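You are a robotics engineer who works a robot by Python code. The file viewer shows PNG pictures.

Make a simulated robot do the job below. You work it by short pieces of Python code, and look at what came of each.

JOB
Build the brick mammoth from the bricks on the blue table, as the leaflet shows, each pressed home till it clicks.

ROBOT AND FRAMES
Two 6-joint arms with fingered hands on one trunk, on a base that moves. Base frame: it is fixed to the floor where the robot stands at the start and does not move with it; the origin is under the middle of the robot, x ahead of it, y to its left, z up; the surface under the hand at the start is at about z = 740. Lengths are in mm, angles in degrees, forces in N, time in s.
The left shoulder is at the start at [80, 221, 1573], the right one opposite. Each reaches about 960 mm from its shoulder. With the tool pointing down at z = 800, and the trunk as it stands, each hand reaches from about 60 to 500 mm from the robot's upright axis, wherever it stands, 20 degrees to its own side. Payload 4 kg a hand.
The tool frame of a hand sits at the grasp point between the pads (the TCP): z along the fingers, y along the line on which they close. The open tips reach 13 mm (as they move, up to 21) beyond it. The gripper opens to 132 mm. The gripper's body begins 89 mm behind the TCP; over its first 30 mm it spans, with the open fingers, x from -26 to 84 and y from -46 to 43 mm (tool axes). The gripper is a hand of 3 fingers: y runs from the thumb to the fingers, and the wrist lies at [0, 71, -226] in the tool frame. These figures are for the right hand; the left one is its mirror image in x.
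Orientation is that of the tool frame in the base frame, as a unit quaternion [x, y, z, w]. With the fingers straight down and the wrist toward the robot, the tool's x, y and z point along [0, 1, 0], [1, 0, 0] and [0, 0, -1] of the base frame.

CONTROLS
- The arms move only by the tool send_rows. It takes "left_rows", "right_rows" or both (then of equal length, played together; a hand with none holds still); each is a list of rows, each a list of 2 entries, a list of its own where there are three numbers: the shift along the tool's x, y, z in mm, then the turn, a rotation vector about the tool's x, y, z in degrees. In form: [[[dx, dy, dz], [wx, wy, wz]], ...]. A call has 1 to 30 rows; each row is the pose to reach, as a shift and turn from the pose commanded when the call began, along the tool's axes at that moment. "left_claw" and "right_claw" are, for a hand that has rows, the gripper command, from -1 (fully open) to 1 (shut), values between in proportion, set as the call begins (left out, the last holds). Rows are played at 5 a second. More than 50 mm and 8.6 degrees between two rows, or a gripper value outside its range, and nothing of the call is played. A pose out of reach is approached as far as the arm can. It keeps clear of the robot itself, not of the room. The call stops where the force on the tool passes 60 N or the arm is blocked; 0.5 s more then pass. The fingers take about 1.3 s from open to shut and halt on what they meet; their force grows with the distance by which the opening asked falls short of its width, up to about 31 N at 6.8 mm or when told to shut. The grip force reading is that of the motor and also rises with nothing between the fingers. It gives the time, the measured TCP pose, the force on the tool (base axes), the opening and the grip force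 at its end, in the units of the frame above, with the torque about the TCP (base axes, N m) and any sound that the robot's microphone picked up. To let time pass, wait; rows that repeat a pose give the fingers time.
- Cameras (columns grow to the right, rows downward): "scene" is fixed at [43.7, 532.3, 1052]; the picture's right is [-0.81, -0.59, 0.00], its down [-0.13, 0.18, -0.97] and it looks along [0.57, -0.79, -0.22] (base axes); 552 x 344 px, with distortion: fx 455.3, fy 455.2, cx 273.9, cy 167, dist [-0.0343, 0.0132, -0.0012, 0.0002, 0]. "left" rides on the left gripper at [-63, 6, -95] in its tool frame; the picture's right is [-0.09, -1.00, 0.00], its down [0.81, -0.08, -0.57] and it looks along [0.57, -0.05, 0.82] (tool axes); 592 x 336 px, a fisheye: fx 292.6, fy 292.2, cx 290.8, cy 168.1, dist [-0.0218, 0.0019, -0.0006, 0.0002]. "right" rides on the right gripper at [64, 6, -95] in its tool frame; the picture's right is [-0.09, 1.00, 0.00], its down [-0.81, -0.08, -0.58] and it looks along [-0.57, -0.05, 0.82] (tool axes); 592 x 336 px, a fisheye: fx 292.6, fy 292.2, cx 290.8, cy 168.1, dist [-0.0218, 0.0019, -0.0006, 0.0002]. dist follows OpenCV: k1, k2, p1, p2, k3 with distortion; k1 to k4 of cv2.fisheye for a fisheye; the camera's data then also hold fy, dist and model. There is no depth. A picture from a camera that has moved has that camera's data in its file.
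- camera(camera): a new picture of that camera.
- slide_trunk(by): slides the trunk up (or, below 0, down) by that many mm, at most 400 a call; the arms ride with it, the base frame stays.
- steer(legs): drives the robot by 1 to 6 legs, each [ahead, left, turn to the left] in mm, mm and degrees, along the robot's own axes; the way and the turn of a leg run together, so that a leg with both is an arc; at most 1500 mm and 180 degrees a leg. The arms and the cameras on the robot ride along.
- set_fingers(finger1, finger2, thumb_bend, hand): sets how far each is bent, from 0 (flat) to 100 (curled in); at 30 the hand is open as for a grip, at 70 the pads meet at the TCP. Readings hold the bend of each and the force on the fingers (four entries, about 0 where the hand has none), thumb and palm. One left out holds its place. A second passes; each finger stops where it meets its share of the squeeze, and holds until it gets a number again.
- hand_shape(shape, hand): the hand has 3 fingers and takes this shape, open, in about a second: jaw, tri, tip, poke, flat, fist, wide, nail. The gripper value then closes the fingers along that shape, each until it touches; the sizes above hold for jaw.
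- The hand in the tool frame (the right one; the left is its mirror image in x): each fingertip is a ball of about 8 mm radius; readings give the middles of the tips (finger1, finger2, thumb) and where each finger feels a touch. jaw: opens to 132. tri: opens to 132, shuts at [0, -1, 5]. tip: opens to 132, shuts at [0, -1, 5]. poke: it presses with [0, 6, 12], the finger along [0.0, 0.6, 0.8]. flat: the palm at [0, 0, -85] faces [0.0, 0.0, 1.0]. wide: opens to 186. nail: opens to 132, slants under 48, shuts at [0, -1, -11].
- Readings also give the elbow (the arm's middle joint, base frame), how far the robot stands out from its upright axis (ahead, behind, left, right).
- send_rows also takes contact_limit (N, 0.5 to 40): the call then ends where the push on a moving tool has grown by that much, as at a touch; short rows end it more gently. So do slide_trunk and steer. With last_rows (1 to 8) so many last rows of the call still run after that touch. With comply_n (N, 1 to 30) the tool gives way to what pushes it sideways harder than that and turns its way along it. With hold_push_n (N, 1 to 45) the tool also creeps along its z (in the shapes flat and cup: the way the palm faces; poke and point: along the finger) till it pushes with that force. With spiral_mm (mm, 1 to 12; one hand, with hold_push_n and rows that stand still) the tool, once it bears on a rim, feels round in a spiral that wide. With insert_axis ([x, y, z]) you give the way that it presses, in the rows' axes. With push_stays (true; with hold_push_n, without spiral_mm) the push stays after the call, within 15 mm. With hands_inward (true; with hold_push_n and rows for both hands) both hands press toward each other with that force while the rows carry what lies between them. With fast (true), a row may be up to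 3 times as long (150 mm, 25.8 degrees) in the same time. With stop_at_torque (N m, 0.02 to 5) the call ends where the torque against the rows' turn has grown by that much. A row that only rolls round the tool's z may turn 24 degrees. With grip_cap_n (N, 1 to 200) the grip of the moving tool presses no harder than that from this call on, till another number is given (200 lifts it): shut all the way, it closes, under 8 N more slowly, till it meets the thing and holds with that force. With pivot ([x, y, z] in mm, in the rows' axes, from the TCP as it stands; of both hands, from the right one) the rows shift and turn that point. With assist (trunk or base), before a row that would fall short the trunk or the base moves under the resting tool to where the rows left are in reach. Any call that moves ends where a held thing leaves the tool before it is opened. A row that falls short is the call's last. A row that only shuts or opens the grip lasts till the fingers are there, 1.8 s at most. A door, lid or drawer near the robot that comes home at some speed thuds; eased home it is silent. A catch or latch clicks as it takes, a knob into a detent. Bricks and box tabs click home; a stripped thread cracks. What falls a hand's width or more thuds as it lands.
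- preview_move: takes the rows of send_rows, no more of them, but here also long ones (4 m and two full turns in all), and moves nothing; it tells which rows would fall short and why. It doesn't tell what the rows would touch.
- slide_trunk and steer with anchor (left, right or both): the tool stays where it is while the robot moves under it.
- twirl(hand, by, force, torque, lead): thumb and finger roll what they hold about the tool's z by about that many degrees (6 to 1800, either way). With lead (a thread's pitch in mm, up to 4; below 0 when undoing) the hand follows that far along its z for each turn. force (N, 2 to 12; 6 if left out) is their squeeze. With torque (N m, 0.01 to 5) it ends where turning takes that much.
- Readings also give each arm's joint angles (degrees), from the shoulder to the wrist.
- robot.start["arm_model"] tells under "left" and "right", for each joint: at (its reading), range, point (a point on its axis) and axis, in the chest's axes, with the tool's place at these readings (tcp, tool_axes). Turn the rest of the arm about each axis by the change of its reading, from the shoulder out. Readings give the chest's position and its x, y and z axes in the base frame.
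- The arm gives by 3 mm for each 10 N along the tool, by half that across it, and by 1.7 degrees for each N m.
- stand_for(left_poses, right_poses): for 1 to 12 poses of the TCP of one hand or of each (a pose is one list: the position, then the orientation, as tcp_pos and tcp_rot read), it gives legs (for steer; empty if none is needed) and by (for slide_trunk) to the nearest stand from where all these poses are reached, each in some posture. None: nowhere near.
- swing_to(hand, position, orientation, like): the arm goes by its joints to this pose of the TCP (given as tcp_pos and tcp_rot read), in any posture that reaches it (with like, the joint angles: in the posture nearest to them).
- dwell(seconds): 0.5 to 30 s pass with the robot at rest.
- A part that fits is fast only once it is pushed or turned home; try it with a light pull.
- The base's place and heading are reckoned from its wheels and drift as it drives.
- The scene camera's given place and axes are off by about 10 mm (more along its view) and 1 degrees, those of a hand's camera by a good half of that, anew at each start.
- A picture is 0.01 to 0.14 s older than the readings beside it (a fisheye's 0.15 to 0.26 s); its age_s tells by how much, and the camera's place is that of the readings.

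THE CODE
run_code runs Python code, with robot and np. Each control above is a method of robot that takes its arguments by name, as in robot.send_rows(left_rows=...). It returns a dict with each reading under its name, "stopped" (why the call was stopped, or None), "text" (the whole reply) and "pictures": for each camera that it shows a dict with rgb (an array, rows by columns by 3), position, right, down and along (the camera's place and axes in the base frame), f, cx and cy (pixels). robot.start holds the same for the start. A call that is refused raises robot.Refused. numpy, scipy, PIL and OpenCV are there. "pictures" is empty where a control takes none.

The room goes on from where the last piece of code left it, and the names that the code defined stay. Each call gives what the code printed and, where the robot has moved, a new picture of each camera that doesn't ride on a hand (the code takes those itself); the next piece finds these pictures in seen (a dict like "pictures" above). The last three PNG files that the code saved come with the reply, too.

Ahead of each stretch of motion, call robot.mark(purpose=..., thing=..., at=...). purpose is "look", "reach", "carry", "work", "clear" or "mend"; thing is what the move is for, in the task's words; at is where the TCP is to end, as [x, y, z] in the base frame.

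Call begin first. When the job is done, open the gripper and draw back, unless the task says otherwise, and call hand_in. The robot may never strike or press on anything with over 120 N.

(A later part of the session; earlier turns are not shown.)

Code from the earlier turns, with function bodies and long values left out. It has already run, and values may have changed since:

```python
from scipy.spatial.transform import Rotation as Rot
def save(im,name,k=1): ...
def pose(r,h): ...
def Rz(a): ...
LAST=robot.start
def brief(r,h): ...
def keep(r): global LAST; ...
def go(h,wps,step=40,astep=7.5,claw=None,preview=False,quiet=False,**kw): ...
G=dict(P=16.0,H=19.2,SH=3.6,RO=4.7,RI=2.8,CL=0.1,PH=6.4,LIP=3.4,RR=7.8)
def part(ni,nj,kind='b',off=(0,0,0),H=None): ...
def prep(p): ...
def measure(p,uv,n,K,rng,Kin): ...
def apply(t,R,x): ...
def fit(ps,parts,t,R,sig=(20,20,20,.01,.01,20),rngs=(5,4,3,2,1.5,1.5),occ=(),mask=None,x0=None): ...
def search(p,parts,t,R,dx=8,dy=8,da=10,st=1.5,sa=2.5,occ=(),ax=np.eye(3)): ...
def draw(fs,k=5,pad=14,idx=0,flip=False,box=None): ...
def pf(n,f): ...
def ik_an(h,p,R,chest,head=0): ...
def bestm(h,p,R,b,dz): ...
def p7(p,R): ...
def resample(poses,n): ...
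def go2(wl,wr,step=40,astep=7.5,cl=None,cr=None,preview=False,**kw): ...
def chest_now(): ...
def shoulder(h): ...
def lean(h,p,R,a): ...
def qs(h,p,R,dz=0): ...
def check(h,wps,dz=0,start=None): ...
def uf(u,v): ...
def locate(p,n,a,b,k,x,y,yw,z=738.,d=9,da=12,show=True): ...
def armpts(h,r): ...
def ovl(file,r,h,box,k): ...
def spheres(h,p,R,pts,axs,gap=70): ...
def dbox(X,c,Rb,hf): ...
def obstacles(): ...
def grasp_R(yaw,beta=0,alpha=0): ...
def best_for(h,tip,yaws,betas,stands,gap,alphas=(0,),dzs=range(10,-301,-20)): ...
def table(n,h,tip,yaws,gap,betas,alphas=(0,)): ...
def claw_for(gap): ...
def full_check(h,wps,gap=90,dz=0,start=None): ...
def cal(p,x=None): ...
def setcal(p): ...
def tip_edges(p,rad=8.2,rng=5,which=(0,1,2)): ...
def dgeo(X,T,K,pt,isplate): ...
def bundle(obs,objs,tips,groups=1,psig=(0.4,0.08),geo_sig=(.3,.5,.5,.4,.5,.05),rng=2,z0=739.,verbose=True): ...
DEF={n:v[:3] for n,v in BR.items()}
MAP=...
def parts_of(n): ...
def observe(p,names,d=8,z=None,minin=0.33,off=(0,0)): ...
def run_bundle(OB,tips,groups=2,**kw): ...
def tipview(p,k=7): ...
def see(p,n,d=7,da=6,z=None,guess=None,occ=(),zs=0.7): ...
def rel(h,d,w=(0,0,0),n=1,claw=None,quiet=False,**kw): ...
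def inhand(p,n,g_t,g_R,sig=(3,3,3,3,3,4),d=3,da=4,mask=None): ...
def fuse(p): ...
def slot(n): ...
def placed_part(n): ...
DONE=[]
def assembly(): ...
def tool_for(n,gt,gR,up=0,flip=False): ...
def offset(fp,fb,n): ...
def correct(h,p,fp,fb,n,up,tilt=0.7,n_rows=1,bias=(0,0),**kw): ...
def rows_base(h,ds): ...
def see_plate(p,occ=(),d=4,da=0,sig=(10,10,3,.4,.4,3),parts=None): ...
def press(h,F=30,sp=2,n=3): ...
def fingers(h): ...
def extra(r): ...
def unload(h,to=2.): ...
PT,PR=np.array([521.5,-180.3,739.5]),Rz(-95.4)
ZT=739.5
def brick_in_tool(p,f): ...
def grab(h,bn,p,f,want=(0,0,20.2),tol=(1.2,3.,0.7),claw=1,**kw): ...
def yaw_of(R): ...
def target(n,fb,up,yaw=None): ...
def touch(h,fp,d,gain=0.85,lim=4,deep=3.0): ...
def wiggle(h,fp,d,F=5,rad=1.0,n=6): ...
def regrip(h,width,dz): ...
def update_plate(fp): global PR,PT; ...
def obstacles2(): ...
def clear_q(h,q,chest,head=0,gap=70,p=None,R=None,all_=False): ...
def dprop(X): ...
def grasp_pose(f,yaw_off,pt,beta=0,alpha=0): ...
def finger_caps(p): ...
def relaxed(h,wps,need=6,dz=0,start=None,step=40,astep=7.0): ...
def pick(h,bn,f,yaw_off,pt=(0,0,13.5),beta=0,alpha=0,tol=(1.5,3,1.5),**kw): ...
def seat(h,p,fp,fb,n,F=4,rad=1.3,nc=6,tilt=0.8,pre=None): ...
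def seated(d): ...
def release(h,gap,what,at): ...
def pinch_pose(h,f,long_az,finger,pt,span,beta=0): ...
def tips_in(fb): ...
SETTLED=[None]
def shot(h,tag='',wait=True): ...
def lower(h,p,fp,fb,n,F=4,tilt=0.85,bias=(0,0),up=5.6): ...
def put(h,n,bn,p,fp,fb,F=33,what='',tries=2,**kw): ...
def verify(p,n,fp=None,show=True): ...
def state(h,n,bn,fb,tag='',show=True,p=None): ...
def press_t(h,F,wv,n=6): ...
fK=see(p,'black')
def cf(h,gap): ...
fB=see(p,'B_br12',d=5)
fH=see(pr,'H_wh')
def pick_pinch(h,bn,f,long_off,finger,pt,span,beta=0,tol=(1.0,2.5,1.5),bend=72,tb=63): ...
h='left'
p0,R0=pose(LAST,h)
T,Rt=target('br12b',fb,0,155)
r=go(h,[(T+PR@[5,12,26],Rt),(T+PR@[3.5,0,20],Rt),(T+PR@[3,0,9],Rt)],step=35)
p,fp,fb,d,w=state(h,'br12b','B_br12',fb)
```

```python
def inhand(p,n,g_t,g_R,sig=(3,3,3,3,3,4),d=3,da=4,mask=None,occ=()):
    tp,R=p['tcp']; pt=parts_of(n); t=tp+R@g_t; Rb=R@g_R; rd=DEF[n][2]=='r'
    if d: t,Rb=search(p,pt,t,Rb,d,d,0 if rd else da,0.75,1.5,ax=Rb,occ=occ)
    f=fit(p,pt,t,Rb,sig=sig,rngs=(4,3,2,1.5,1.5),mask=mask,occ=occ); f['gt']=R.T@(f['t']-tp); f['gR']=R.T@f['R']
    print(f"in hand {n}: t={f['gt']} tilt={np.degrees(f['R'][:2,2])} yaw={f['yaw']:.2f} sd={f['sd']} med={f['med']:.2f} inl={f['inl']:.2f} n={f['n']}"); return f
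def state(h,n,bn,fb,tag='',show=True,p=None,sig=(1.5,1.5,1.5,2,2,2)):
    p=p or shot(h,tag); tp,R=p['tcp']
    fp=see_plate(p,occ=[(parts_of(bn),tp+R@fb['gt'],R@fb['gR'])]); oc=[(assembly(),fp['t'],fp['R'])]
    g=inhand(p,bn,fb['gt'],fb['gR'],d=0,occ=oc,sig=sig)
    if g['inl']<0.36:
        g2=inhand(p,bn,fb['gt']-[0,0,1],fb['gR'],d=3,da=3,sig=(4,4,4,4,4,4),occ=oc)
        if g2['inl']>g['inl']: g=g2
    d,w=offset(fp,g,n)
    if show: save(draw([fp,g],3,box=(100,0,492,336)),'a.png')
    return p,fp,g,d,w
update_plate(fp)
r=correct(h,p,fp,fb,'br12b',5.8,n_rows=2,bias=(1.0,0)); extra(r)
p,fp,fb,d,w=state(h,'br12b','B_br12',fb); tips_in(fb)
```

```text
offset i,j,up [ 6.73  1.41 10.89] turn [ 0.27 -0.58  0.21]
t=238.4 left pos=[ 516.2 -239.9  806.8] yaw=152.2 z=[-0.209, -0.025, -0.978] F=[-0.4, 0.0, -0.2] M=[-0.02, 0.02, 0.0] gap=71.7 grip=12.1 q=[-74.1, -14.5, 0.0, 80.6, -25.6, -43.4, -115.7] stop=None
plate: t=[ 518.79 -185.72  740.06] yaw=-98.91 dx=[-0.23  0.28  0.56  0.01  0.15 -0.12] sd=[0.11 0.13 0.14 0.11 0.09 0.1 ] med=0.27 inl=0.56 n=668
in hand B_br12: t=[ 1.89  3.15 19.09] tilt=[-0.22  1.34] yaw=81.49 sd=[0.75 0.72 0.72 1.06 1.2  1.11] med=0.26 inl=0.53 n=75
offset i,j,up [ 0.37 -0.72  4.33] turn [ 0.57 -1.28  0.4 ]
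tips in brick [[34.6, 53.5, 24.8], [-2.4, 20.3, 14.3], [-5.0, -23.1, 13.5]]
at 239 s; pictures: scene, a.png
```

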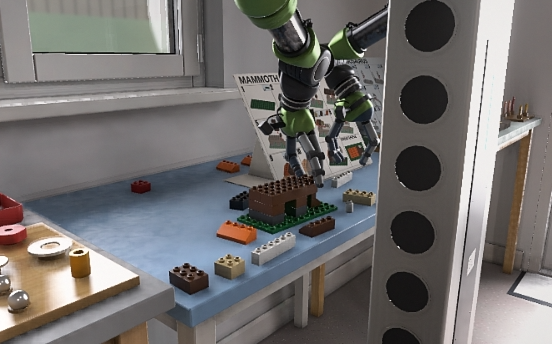

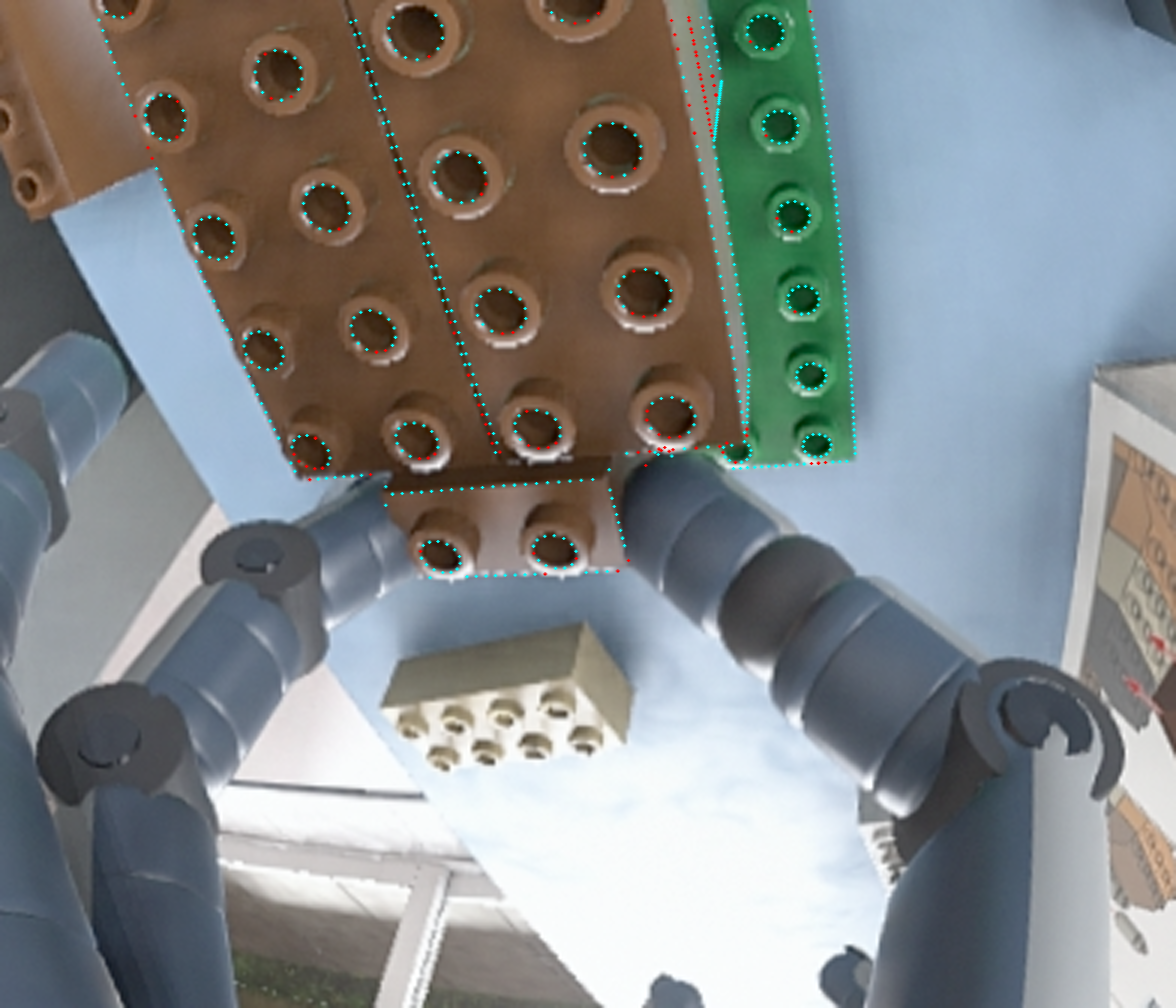

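```python
update_plate(fp)
robot.mark(purpose='work',thing='brown 1x2 brick',at=(pose(LAST,h)[0]-fp['R']@d).tolist())
seat(h,p,fp,fb,'br12b',F=3,rad=0.9,tilt=0.4); SETTLED[0]=LAST; fingers(h)
p,fp,fb,d,w=state(h,'br12b','B_br12',fb,sig=(0.7,0.7,0.7,1.2,1.2,1.2))
```

```text
offset i,j,up [ 0.37 -0.72  4.33] turn [ 0.57 -1.28  0.4 ]
t=241.2 left pos=[ 518.3 -240.1  804.1] yaw=151.5 z=[-0.212, -0.007, -0.977] F=[-0.2, -0.2, 2.9] M=[-0.02, -0.03, 0.04] gap=70.4 grip=13.1 q=[-73.7, -13.8, 0.0, 79.7, -24.7, -43.6, -117.6] stop=None
   tips [[-11.8, 68.6, 4.9], [11.9, 24.4, 9.0], [0.3, -16.2, 1.0]] bend [33.0, 59.0, 63.0] ff [0.0, 12.4, 0.0, 0.0, 12.7, 0.0] touch [None, [10.2, 19.8, 7.6], [2.0, -9.4, 2.4]]
plate: t=[ 519.19 -183.55  738.88] yaw=-99.09 dx=[-0.4  -0.23 -0.62  0.11  0.04 -0.18] sd=[0.11 0.14 0.14 0.11 0.09 0.1 ] med=0.28 inl=0.56 n=682
in hand B_br12: t=[ 2.16  3.93 19.08] tilt=[-0.92 -0.14] yaw=80.92 sd=[0.43 0.44 0.45 0.81 0.81 0.83] med=0.27 inl=0.54 n=72
offset i,j,up [ 1.12 -0.22  2.51] turn [0.94 0.18 0.01]
at 241 s; pictures: scene, a.png
```

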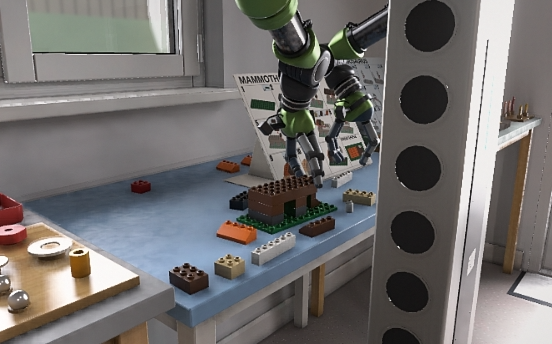

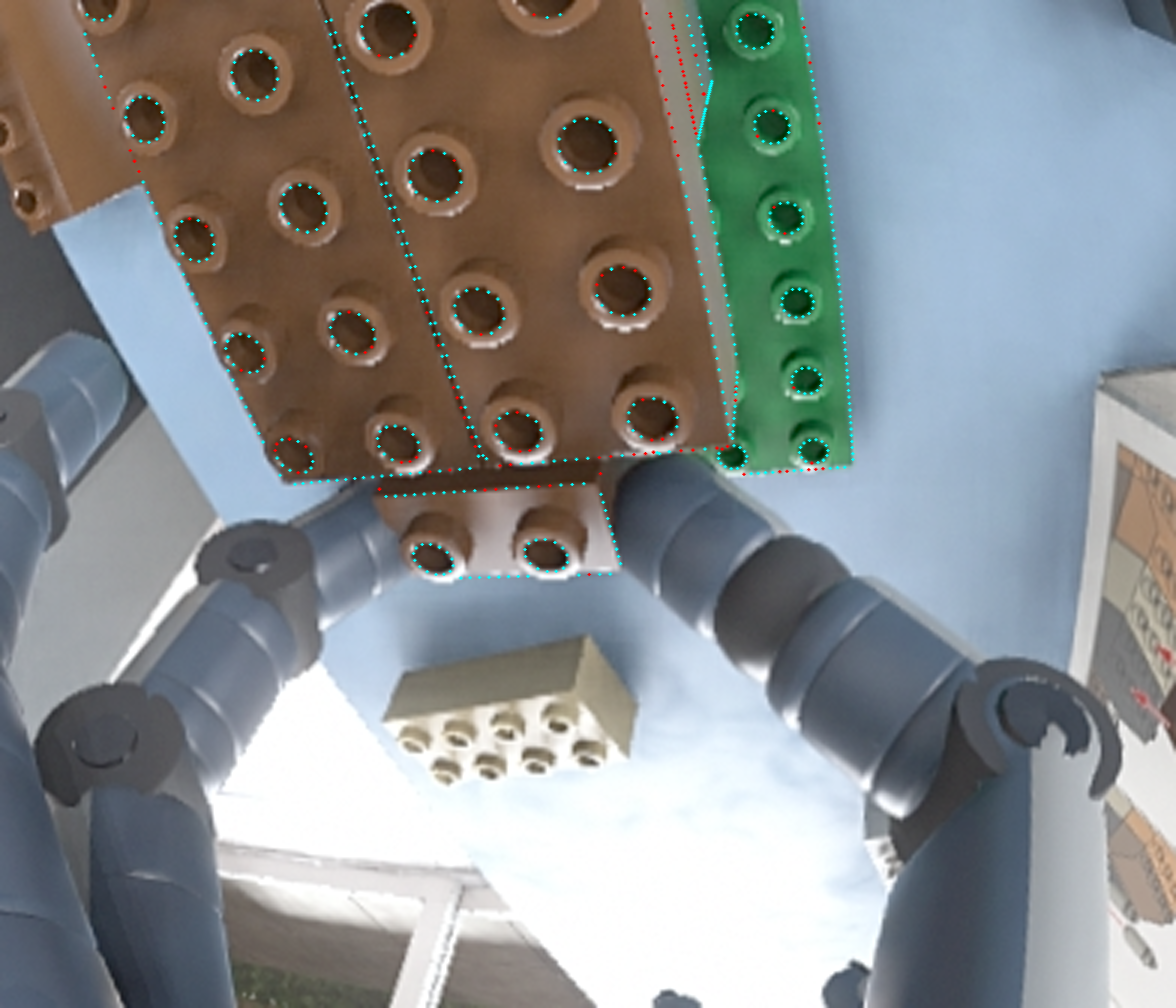

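```python
update_plate(fp)
r=press(h,14,0,n=6); SETTLED[0]=LAST
p,fp,fb,d,w=state(h,'br12b','B_br12',fb,sig=(0.9,0.9,0.9,1.5,1.5,1.5))
```

```text
t=242.5 left pos=[ 517.4 -241.3  801.1] yaw=151.4 z=[-0.216, -0.011, -0.976] F=[2.1, 1.5, 11.7] M=[0.03, 0.13, 0.02] gap=69.5 grip=13.6 q=[-73.4, -13.3, 0.0, 78.5, -24.7, -42.6, -117.6] stop=None
   tips [[-11.8, 68.6, 4.9], [12.2, 25.9, 8.7], [-0.3, -15.0, -0.1]] bend [33.0, 58.0, 63.0] ff [0.1, 12.7, 0.0, 0.0, 14.0, 0.0] touch [None, [10.4, 20.5, 8.0], [2.1, -8.6, 2.4]]
plate: t=[ 518.35 -184.59  739.51] yaw=-99.03 dx=[-0.04 -0.24  0.01 -0.05  0.16  0.05] sd=[0.11 0.13 0.13 0.11 0.09 0.09] med=0.28 inl=0.56 n=679
in hand B_br12: t=[ 2.54  4.54 18.79] tilt=[-1.03 -0.82] yaw=81.17 sd=[0.55 0.57 0.57 0.96 0.99 1.01] med=0.30 inl=0.49 n=61
offset i,j,up [ 1.67 -0.37 -0.66] turn [1.04 1.04 0.2 ]
at 243 s; pictures: scene, a.png
```

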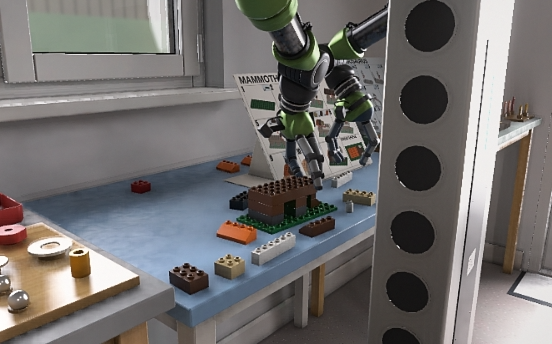

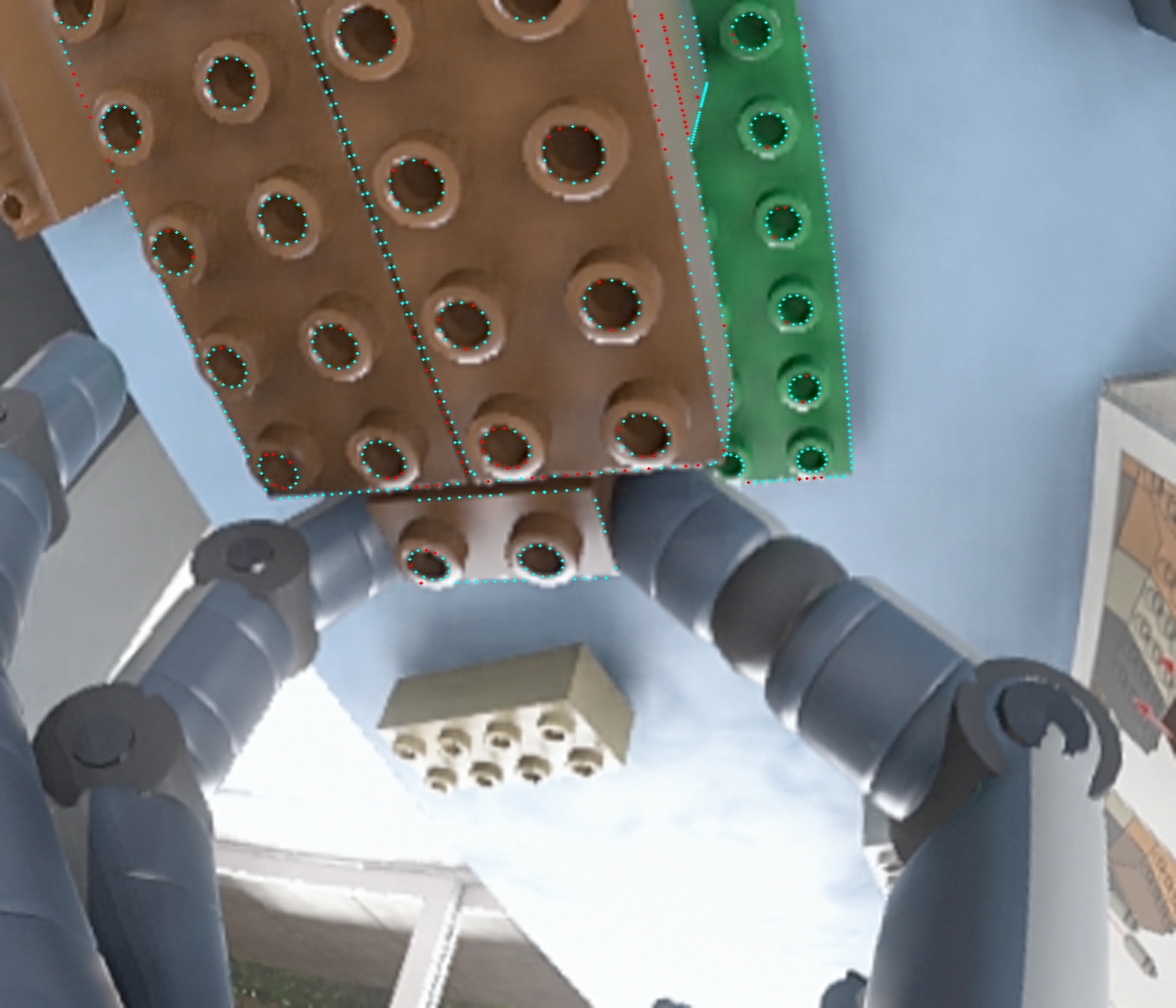

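```python
def press_s(h,F,sh,wv=(0,0,0),n=6):
    p_,R=pose(LAST,h); wv=R.T@np.array(wv,float); sh=R.T@np.array(sh,float)
    r=keep(robot.send_rows(**{h+'_rows':[[(sh*min(1,(k+1)/2)).tolist(),(wv*min(1,(k+1)/3)).tolist()] for k in range(n)]},hold_push_n=F,insert_axis=(R.T@[0,0,-1.]).tolist())); brief(r,h); extra(r); fingers(h); SETTLED[0]=LAST; return r
r=press_s(h,17,[0.4,1.3,0])
p,fp,fb,d,w=state(h,'br12b','B_br12',fb,sig=(0.9,0.9,0.9,1.5,1.5,1.5))
```

```text
t=244.9 left pos=[ 517.  -237.   794.2] yaw=151.6 z=[-0.214, -0.008, -0.977] F=[1.0, -0.7, 0.1] M=[-0.02, 0.1, -0.02] gap=75.9 grip=11.8 q=[-73.6, -13.1, 0.0, 77.3, -25.4, -41.9, -116.7] stop=stopped in row 6 (left hand): the held thing left the tool; the commanded pose is now the measured one
   > heard: click, pop | stopped in row 6 (left hand): the held thing left the tool; the commanded pose is now the measured one
   tips [[-11.8, 68.6, 4.9], [11.7, 21.2, 8.3], [-0.1, -20.7, 3.7]] bend [33.0, 61.0, 63.0] ff [0.0, 11.7, 0.0, 0.0, 12.7, 0.1] touch [None, [9.9, 16.7, 6.4], [1.2, -14.6, 6.3]]
plate: t=[ 518.45 -180.6   740.96] yaw=-97.97 dx=[ 0.06  0.56  1.46 -0.01  0.21  1.12] sd=[0.21 0.26 0.2  0.22 0.15 0.16] med=0.48 inl=0.21 n=646
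in hand B_br12: t=[ 2.8   4.06 18.51] tilt=[-0.92 -1.29] yaw=81.30 sd=[0.5  0.64 0.68 1.43 1.38 1.46] med=0.74 inl=0.12 n=53
in hand B_br12: t=[ 4.81  4.28 17.22] tilt=[-2.95 -0.29] yaw=78.14 sd=[1.35 2.2  2.26 2.91 2.08 2.68] med=0.81 inl=0.13 n=57
offset i,j,up [ 4.28 -2.46 -7.06] turn [ 3.06  0.84 -3.92]
at 245 s; pictures: scene, a.png
```

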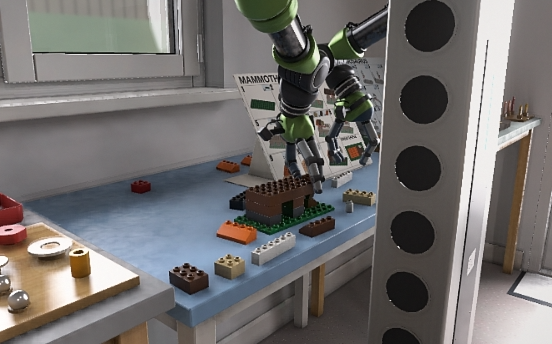

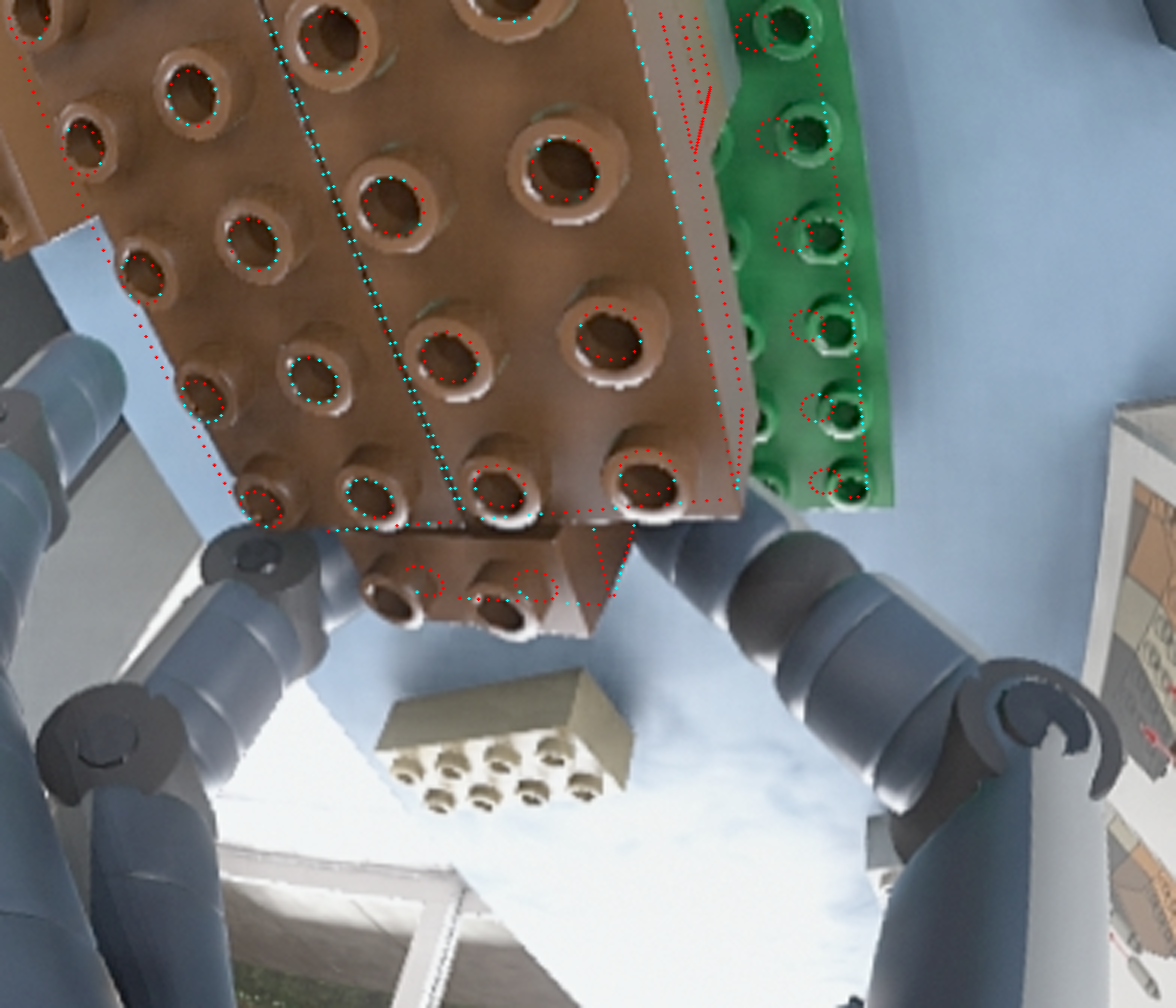

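```python
p=shot('left','mishap'); save(p['rgb'][100:260,160:400],'a.png',6)
ss=[shot('scene')['rgb'].astype(float) for k in range(8)]; s=np.mean(ss,0).astype(np.uint8); save(s[150:240,230:360],'s.png',10)
pr=shot('right','mishap'); save(pr['rgb'],'b.png',2)
fp=see_plate(p,d=5,sig=(10,10,6,8,8,5)); print(np.degrees(fp['R'][:2,2]),fp['R'].round(3))
brief(LAST,'left'); fingers('left')
```

```text
plate: t=[ 518.35 -181.33  740.72] yaw=-97.96 dx=[ 0.16  0.03  1.22 -0.58  0.22  1.13] sd=[0.19 0.18 0.18 0.14 0.15 0.14] med=0.54 inl=0.21 n=685
[0.22 0.59] [[-0.14  0.99  0.  ]
 [-0.99 -0.14  0.01]
 [ 0.01 -0.    1.  ]]
t=244.9 left pos=[ 517.  -237.   794.2] yaw=151.6 z=[-0.214, -0.008, -0.977] F=[1.0, -0.7, 0.1] M=[-0.02, 0.1, -0.02] gap=75.9 grip=11.8 q=[-73.6, -13.1, 0.0, 77.3, -25.4, -41.9, -116.7] stop=stopped in row 6 (left hand): the held thing left the tool; the commanded pose is now the measured one
   tips [[-11.8, 68.6, 4.9], [11.7, 21.2, 8.3], [-0.1, -20.7, 3.7]] bend [33.0, 61.0, 63.0] ff [0.0, 11.7, 0.0, 0.0, 12.7, 0.1] touch [None, [9.9, 16.7, 6.4], [1.2, -14.6, 6.3]]
at 245 s; pictures: a.png, s.png, b.png
```

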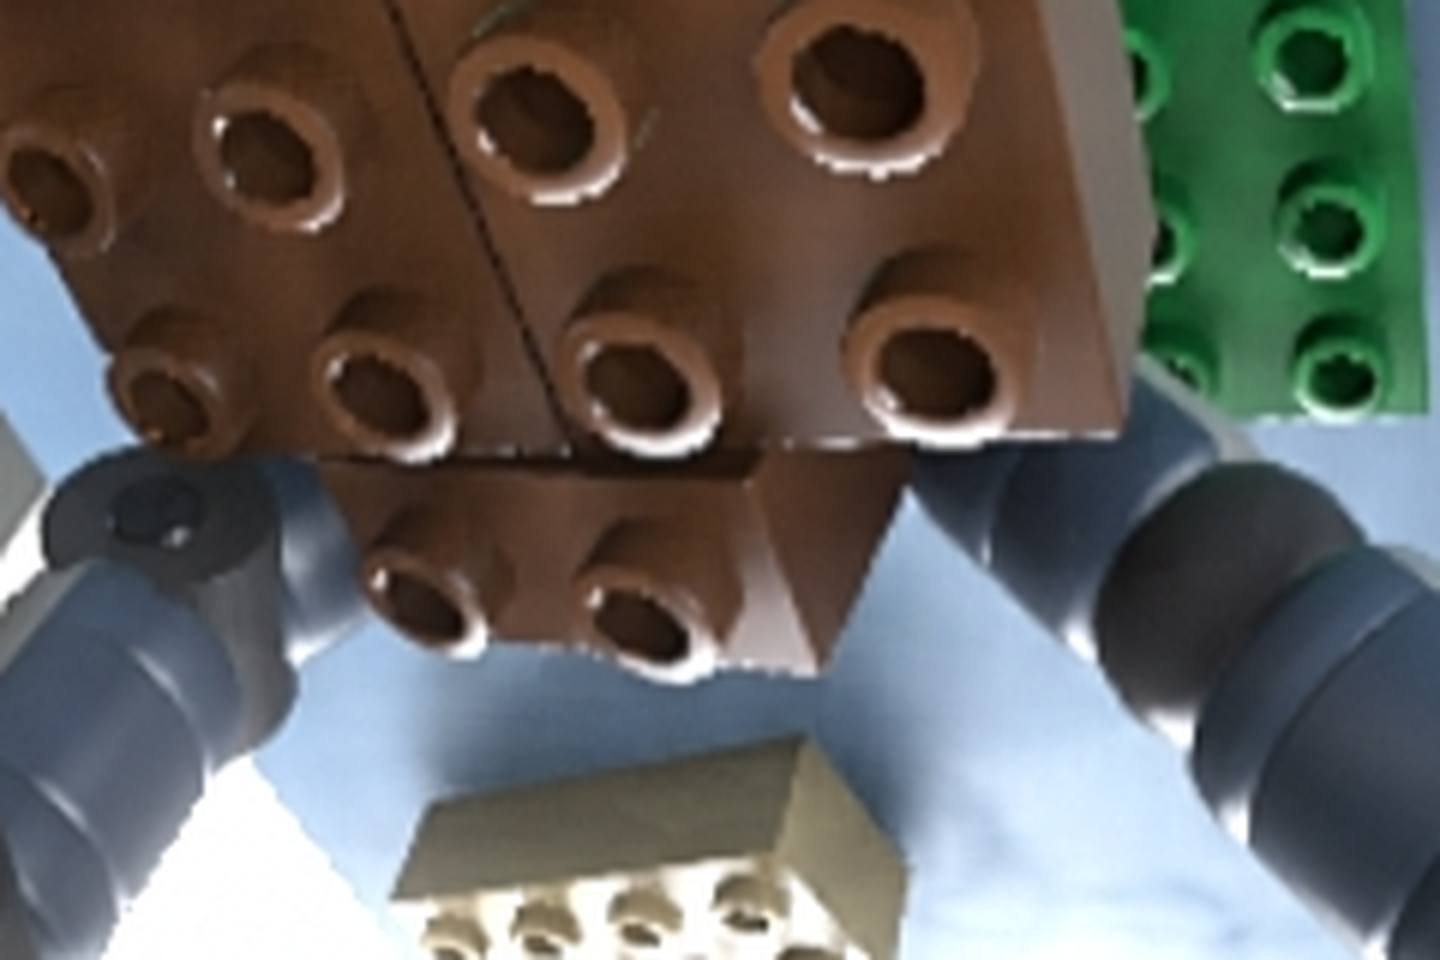

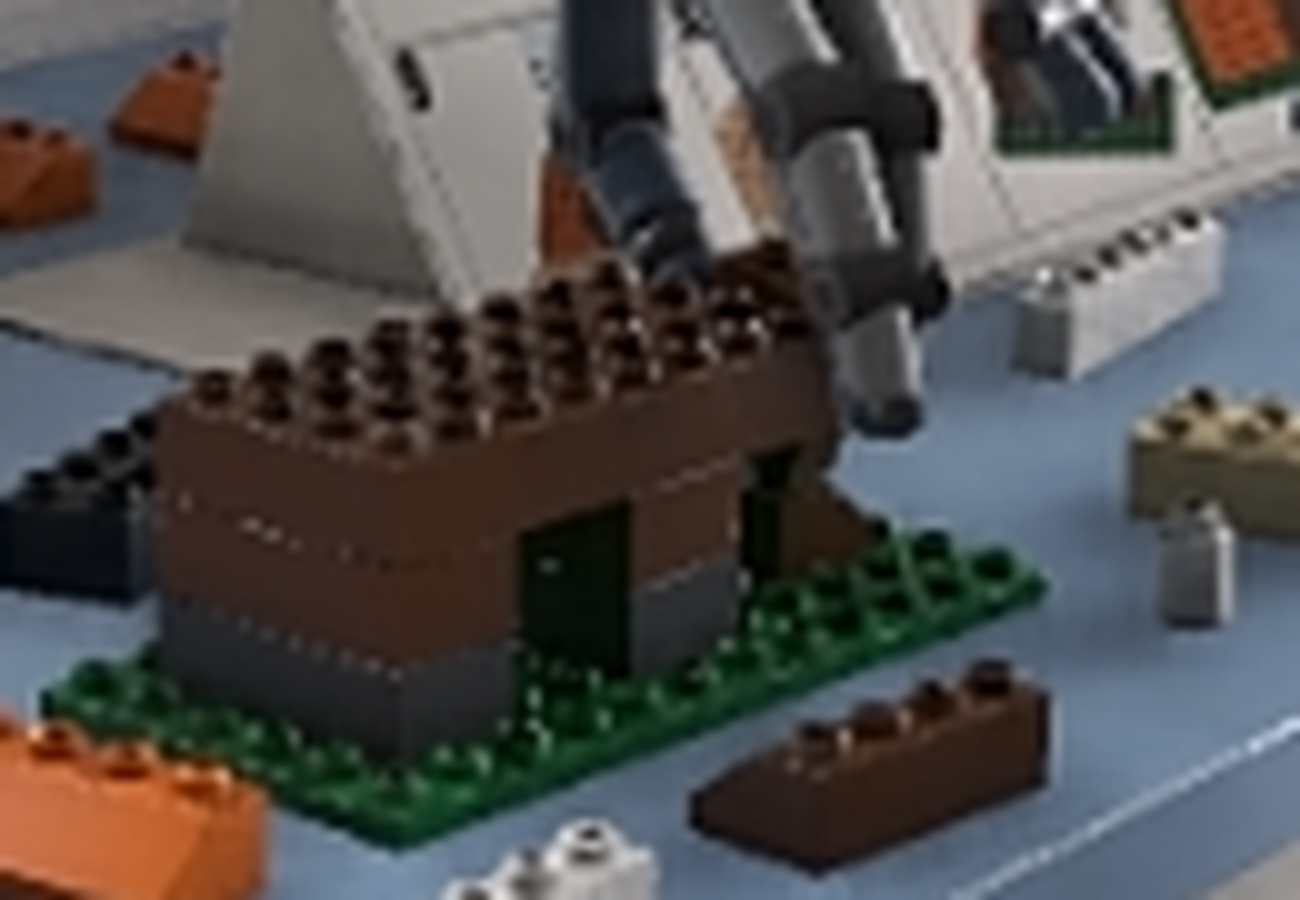

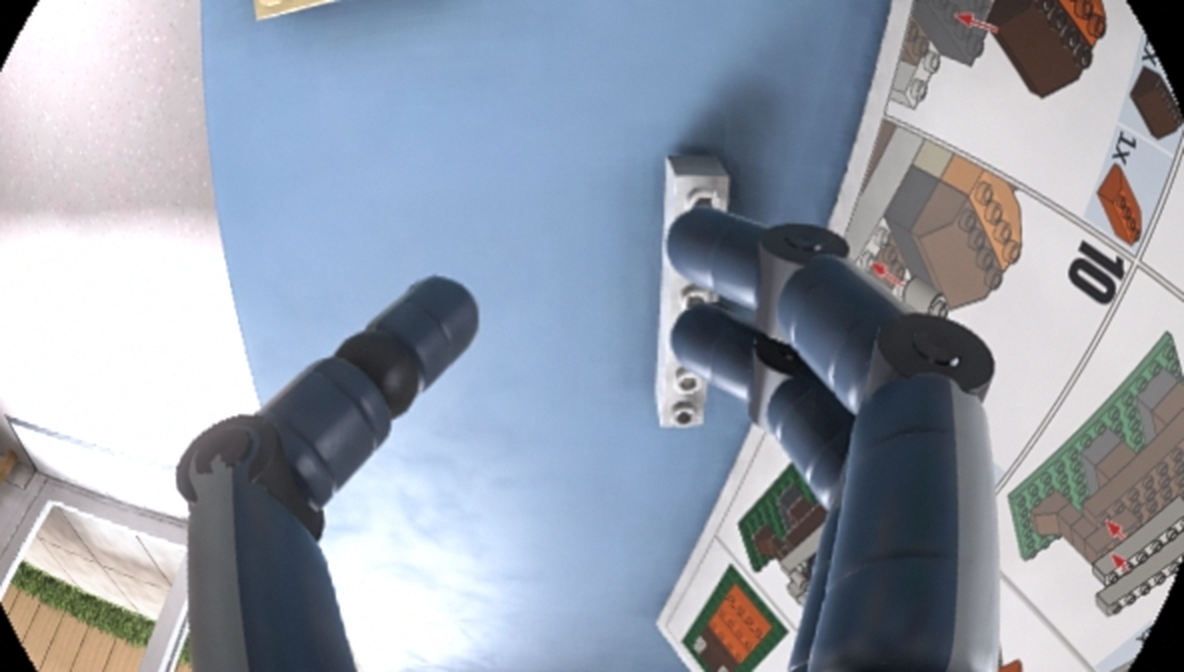

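```python
parts_main=[part(12,6,H=G['PH'])]+[placed_part(m) for m in DONE if m!='br12a']
best=[]
for roll in (-6,-4,-2,2,4,6,8):
    R=Rz(-98.2)@Rot.from_euler('x',roll,degrees=True).as_matrix()
    top=np.array([518.4,-181.0,740.9])+Rz(-98)@[16,0,64]
    t=top-R@[16,0,64]
    f=fit(p,parts_main,t,R,sig=(10,10,6,8,8,5),rngs=(6,5,4,3,2,1.5,1.5)); best.append(f); print(roll,f['t'],f['yaw'].round(2),np.degrees(f['R'][:2,2]),round(f['med'],2),round(f['inl'],2))
fpm=max(best,key=lambda f:f['inl'])
res=[]
tp,Rt_=p['tcp']
pt=parts_of('B_br12')
for roll in (10,15,20,25,30):
  for dx in (-6,-3,0,3):
    for dz in (-2,1,4):
      for pit in (0,8):
        R=fpm['R']@Rot.from_euler('xy',[roll,pit],degrees=True).as_matrix()
        topc=fpm['t']+fpm['R']@(slot('br12b')+[1.5,dx-3,19.2+dz])
        f=fit(p,pt,topc-R@[0,0,19.2],R,sig=(6,6,6,10,10,10),rngs=(6,5,4,3,2,1.5,1.5),occ=[(parts_main,fpm['t'],fpm['R'])]); res.append(f)
res.sort(key=lambda f:-f['inl']*f['n'])
for f in res[:4]: print(round(f['inl'],2),f['n'],f['sd'],end=' '); offset(fpm,f,'br12b')
save(draw([fpm,res[0]],3,box=(100,0,492,336)),'a.png')
```

```text
-6 [ 509.59 -182.32  737.26] -96.93 [5.87 1.06] 0.41 0.22
-4 [ 510.16 -182.94  736.62] -96.92 [5.01 1.28] 0.39 0.21
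-2 [ 518.23 -181.14  740.72] -97.86 [0.31 0.49] 0.45 0.21
2 [ 523.73 -180.96  742.51] -97.8 [-3.69  0.63] 0.3 0.51
4 [ 523.73 -180.96  742.51] -97.8 [-3.69  0.63] 0.3 0.51
6 [ 523.73 -180.96  742.51] -97.8 [-3.69  0.63] 0.3 0.51
8 [ 523.73 -180.96  742.51] -97.8 [-3.7   0.63] 0.3 0.51
0.54 64 [0.77 1.21 0.99 1.4  0.94 1.51] offset i,j,up [ 1.12 -2.55  0.35] turn [ 6.1  -0.19  0.01]
0.54 64 [0.77 1.2  0.98 1.4  0.94 1.51] offset i,j,up [ 0.95 -2.48  0.48] turn [ 6.1  -0.12  0.01]
0.54 64 [0.77 1.2  0.98 1.4  0.94 1.51] offset i,j,up [ 0.84 -2.42  0.55] turn [ 6.14 -0.02  0.02]
0.54 64 [0.77 1.21 0.98 1.42 1.   1.5 ] offset i,j,up [ 0.68 -2.36  0.59] turn [ 6.21  0.34 -0.07]
at 245 s; pictures: a.png
```

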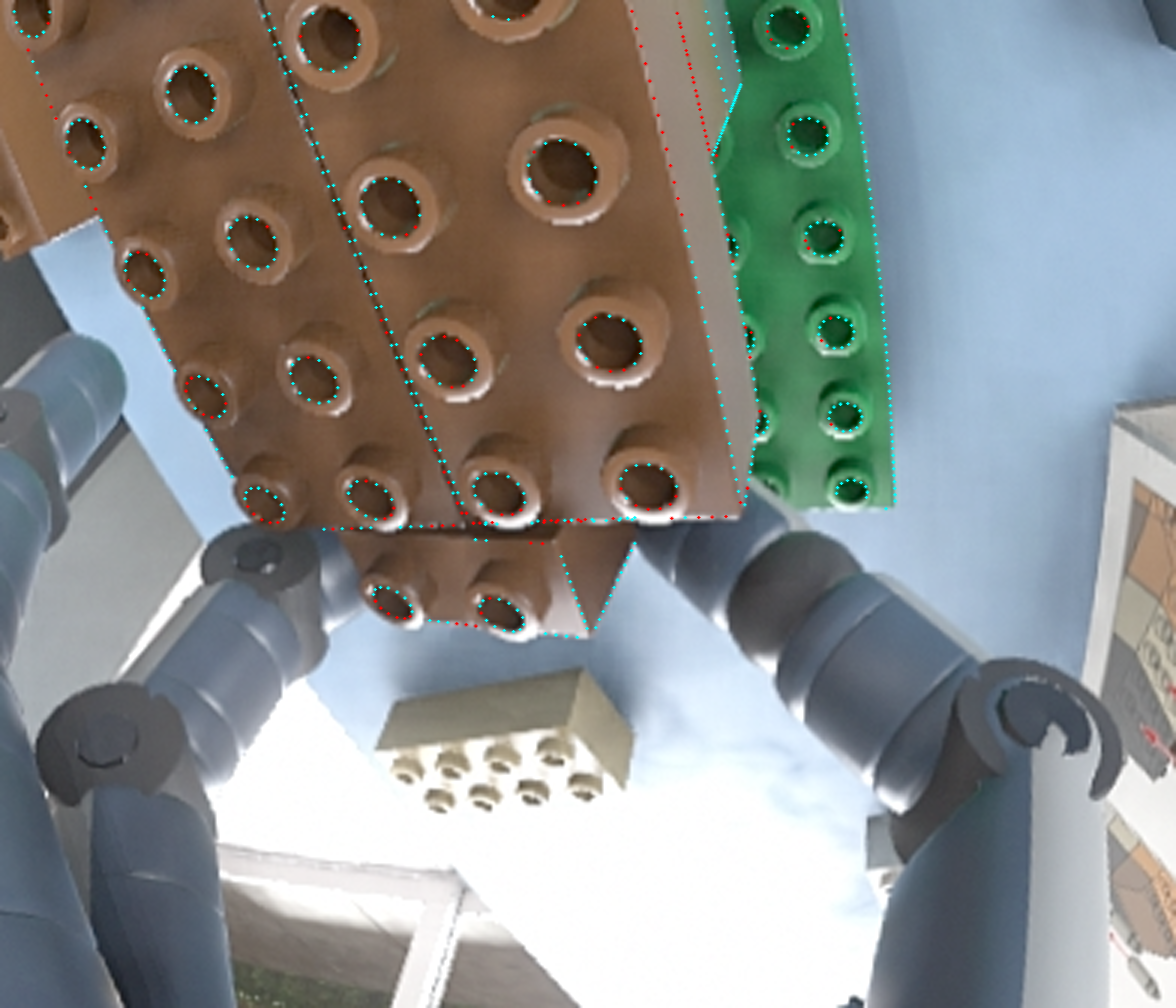

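```python
h='left'
edge=fpm['t']+fpm['R']@[0,-48,0]; Rf=Rz(fpm['yaw']); tf=edge+Rf@[0,48,0]; print(edge,tf); 
Rs=fpm['R']@Rot.from_euler('x',6.1,degrees=True).as_matrix(); ts=fpm['t']+fpm['R']@(slot('br12b')+[0.15,-2.15,1.3])
tp,Rt_=p['tcp']; fb=dict(res[0]); fb['t']=ts; fb['R']=Rs; fb['gt']=Rt_.T@(ts-tp); fb['gR']=Rt_.T@Rs; tips_in(fb)
PT=np.array([tf[0],tf[1],ZT]); PR=Rf
T,Rt=target('br12b',fb,2.0,150); print(T-tp,Rt[:,2]); full_check(h,[(T,Rt)],60)
robot.mark(purpose='mend',thing='the two brown 1x2 bricks of the trunk',at=T.tolist())
e=pose(LAST,h)[0]-tp
r=go(h,[(T+e,Rt)],astep=2.5,contact_limit=8); extra(r); fingers(h)
p=shot(h,'unroll'); fp=see_plate(p,sig=(10,10,4,4,4,3),parts=parts_main); print(np.degrees(fp['R'][:2,2]))
fb=inhand(p,'B_br12',fb['gt'],fb['gR'],d=2.3,da=3,sig=(2,2,2,5,5,5),occ=[(parts_main,fp['t'],fp['R'])]); offset(fp,fb,'br12b')
save(draw([fp,fb],3,box=(100,0,492,336)),'a.png')
```

```text
[ 476.27 -174.46  739.37] [ 523.83 -180.98  739.37]
tips in brick [[-33.8, -50.7, 21.5], [4.8, -17.8, 6.0], [8.1, 24.2, -5.9]]
target [ 523.47 -238.36  790.87] 150.6
[ 6.1  -0.81 -3.4 ] [-0.38  0.02 -0.93]
left 36/53le 39/47le 35/45le | last q [ -64.   -9.    0.   73.   -7.  -43. -137.]
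t=247.1 left pos=[ 523.5 -240.4  790.4] yaw=150.6 z=[-0.377, 0.017, -0.926] F=[0.5, 0.8, 0.4] M=[0.01, 0.0, 0.02] gap=72.5 grip=12.3 q=[-64.7, -9.5, 0.0, 73.4, -7.8, -43.0, -135.3] stop=None
   tips [[-11.8, 68.6, 4.9], [11.9, 22.7, 7.5], [0.5, -17.9, 2.7]] bend [33.0, 60.0, 62.0] ff [0.0, 12.1, 0.1, 0.1, 12.1, 0.0] touch [None, [9.7, 18.8, 6.3], [-0.6, -11.8, 4.1]]
plate: t=[ 527.53 -182.02  739.51] yaw=-99.12 dx=[ 0.5   0.56  0.01 -0.07  0.24 -1.32] sd=[0.12 0.12 0.12 0.11 0.09 0.1 ] med=0.34 inl=0.44 n=712
[0.24 0.07]
in hand B_br12: t=[2.18 6.03 6.75] tilt=[-0.2  -3.74] yaw=-97.25 sd=[0.74 0.97 0.74 1.05 0.78 1.09] med=0.28 inl=0.57 n=83
offset i,j,up [ 3.05 -2.97  3.24] turn [-0.1   3.83  1.88]
at 248 s; pictures: scene, a.png
```

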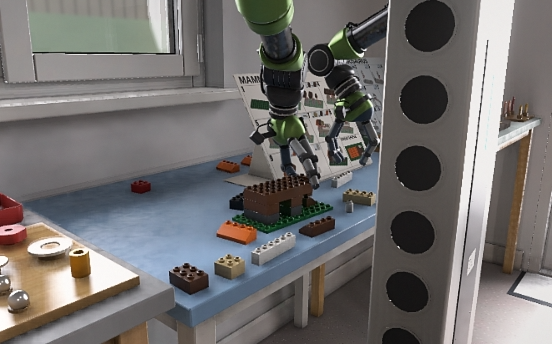

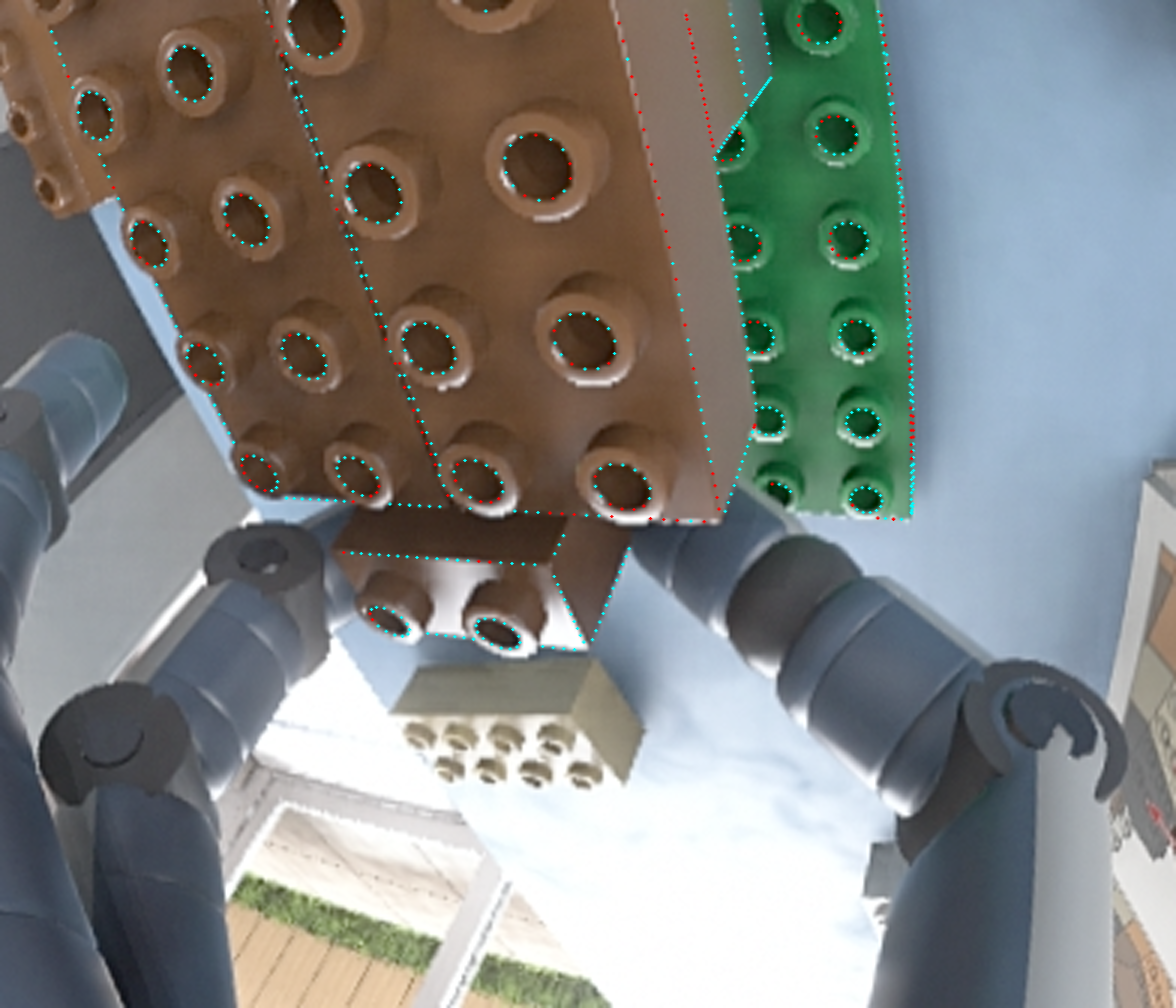

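```python
update_plate(fp)
fb2=dict(fb); fb2['t']=fp['t']+fp['R']@(slot('br12b')+[2.3,-3.0,4.4])
seat(h,p,fp,fb2,'br12b',F=2,rad=0.8,tilt=1.0); SETTLED[0]=LAST; fingers(h)
p=shot(h,'reseat'); fp=see_plate(p,sig=(10,10,4,4,4,3),parts=parts_main); print(np.degrees(fp['R'][:2,2]))
fb=inhand(p,'B_br12',fb['gt'],fb['gR'],d=2.3,da=3,sig=(2,2,2,5,5,5),occ=[(parts_main,fp['t'],fp['R'])]); offset(fp,fb,'br12b'); tips_in(fb)
save(draw([fp,fb],3,box=(100,0,492,336)),'a.png')
ss=[shot('scene')['rgb'].astype(float) for k in range(8)]; s=np.mean(ss,0).astype(np.uint8); save(s[150:240,230:360],'s.png',10)
```

```text
offset i,j,up [ 2.3 -3.   4.4] turn [-0.1   3.83  1.88]
t=250.0 left pos=[ 526.9 -238.8  791.1] yaw=147.4 z=[-0.389, -0.035, -0.921] F=[-0.4, -0.4, 2.2] M=[0.0, 0.05, 0.0] gap=74.6 grip=10.5 q=[-61.5, -10.7, 0.0, 73.8, -1.7, -38.6, -143.5] stop=None
   tips [[-11.8, 68.6, 4.9], [11.9, 21.6, 7.2], [0.4, -19.6, 2.7]] bend [33.0, 61.0, 63.0] ff [0.1, 11.2, 0.1, 0.0, 10.2, 0.0] touch [None, [10.1, 17.6, 6.6], [0.8, -14.8, 5.1]]
plate: t=[ 529.26 -180.21  739.89] yaw=-99.21 dx=[ 0.12  0.2   0.39 -0.08  0.11 -0.09] sd=[0.13 0.12 0.1  0.1  0.1  0.1 ] med=0.34 inl=0.41 n=722
[0.11 0.08]
in hand B_br12: t=[1.84 4.05 5.99] tilt=[ 4.13 -3.55] yaw=-98.94 sd=[0.69 0.94 0.63 1.02 0.99 1.51] med=0.14 inl=0.56 n=79
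offset i,j,up [2.9  1.21 2.52] turn [-4.55  2.95  0.39]
tips in brick [[-38.1, -52.4, 12.3], [2.3, -19.4, 5.3], [7.6, 22.5, -2.6]]
at 250 s; pictures: scene, a.png, s.png
```

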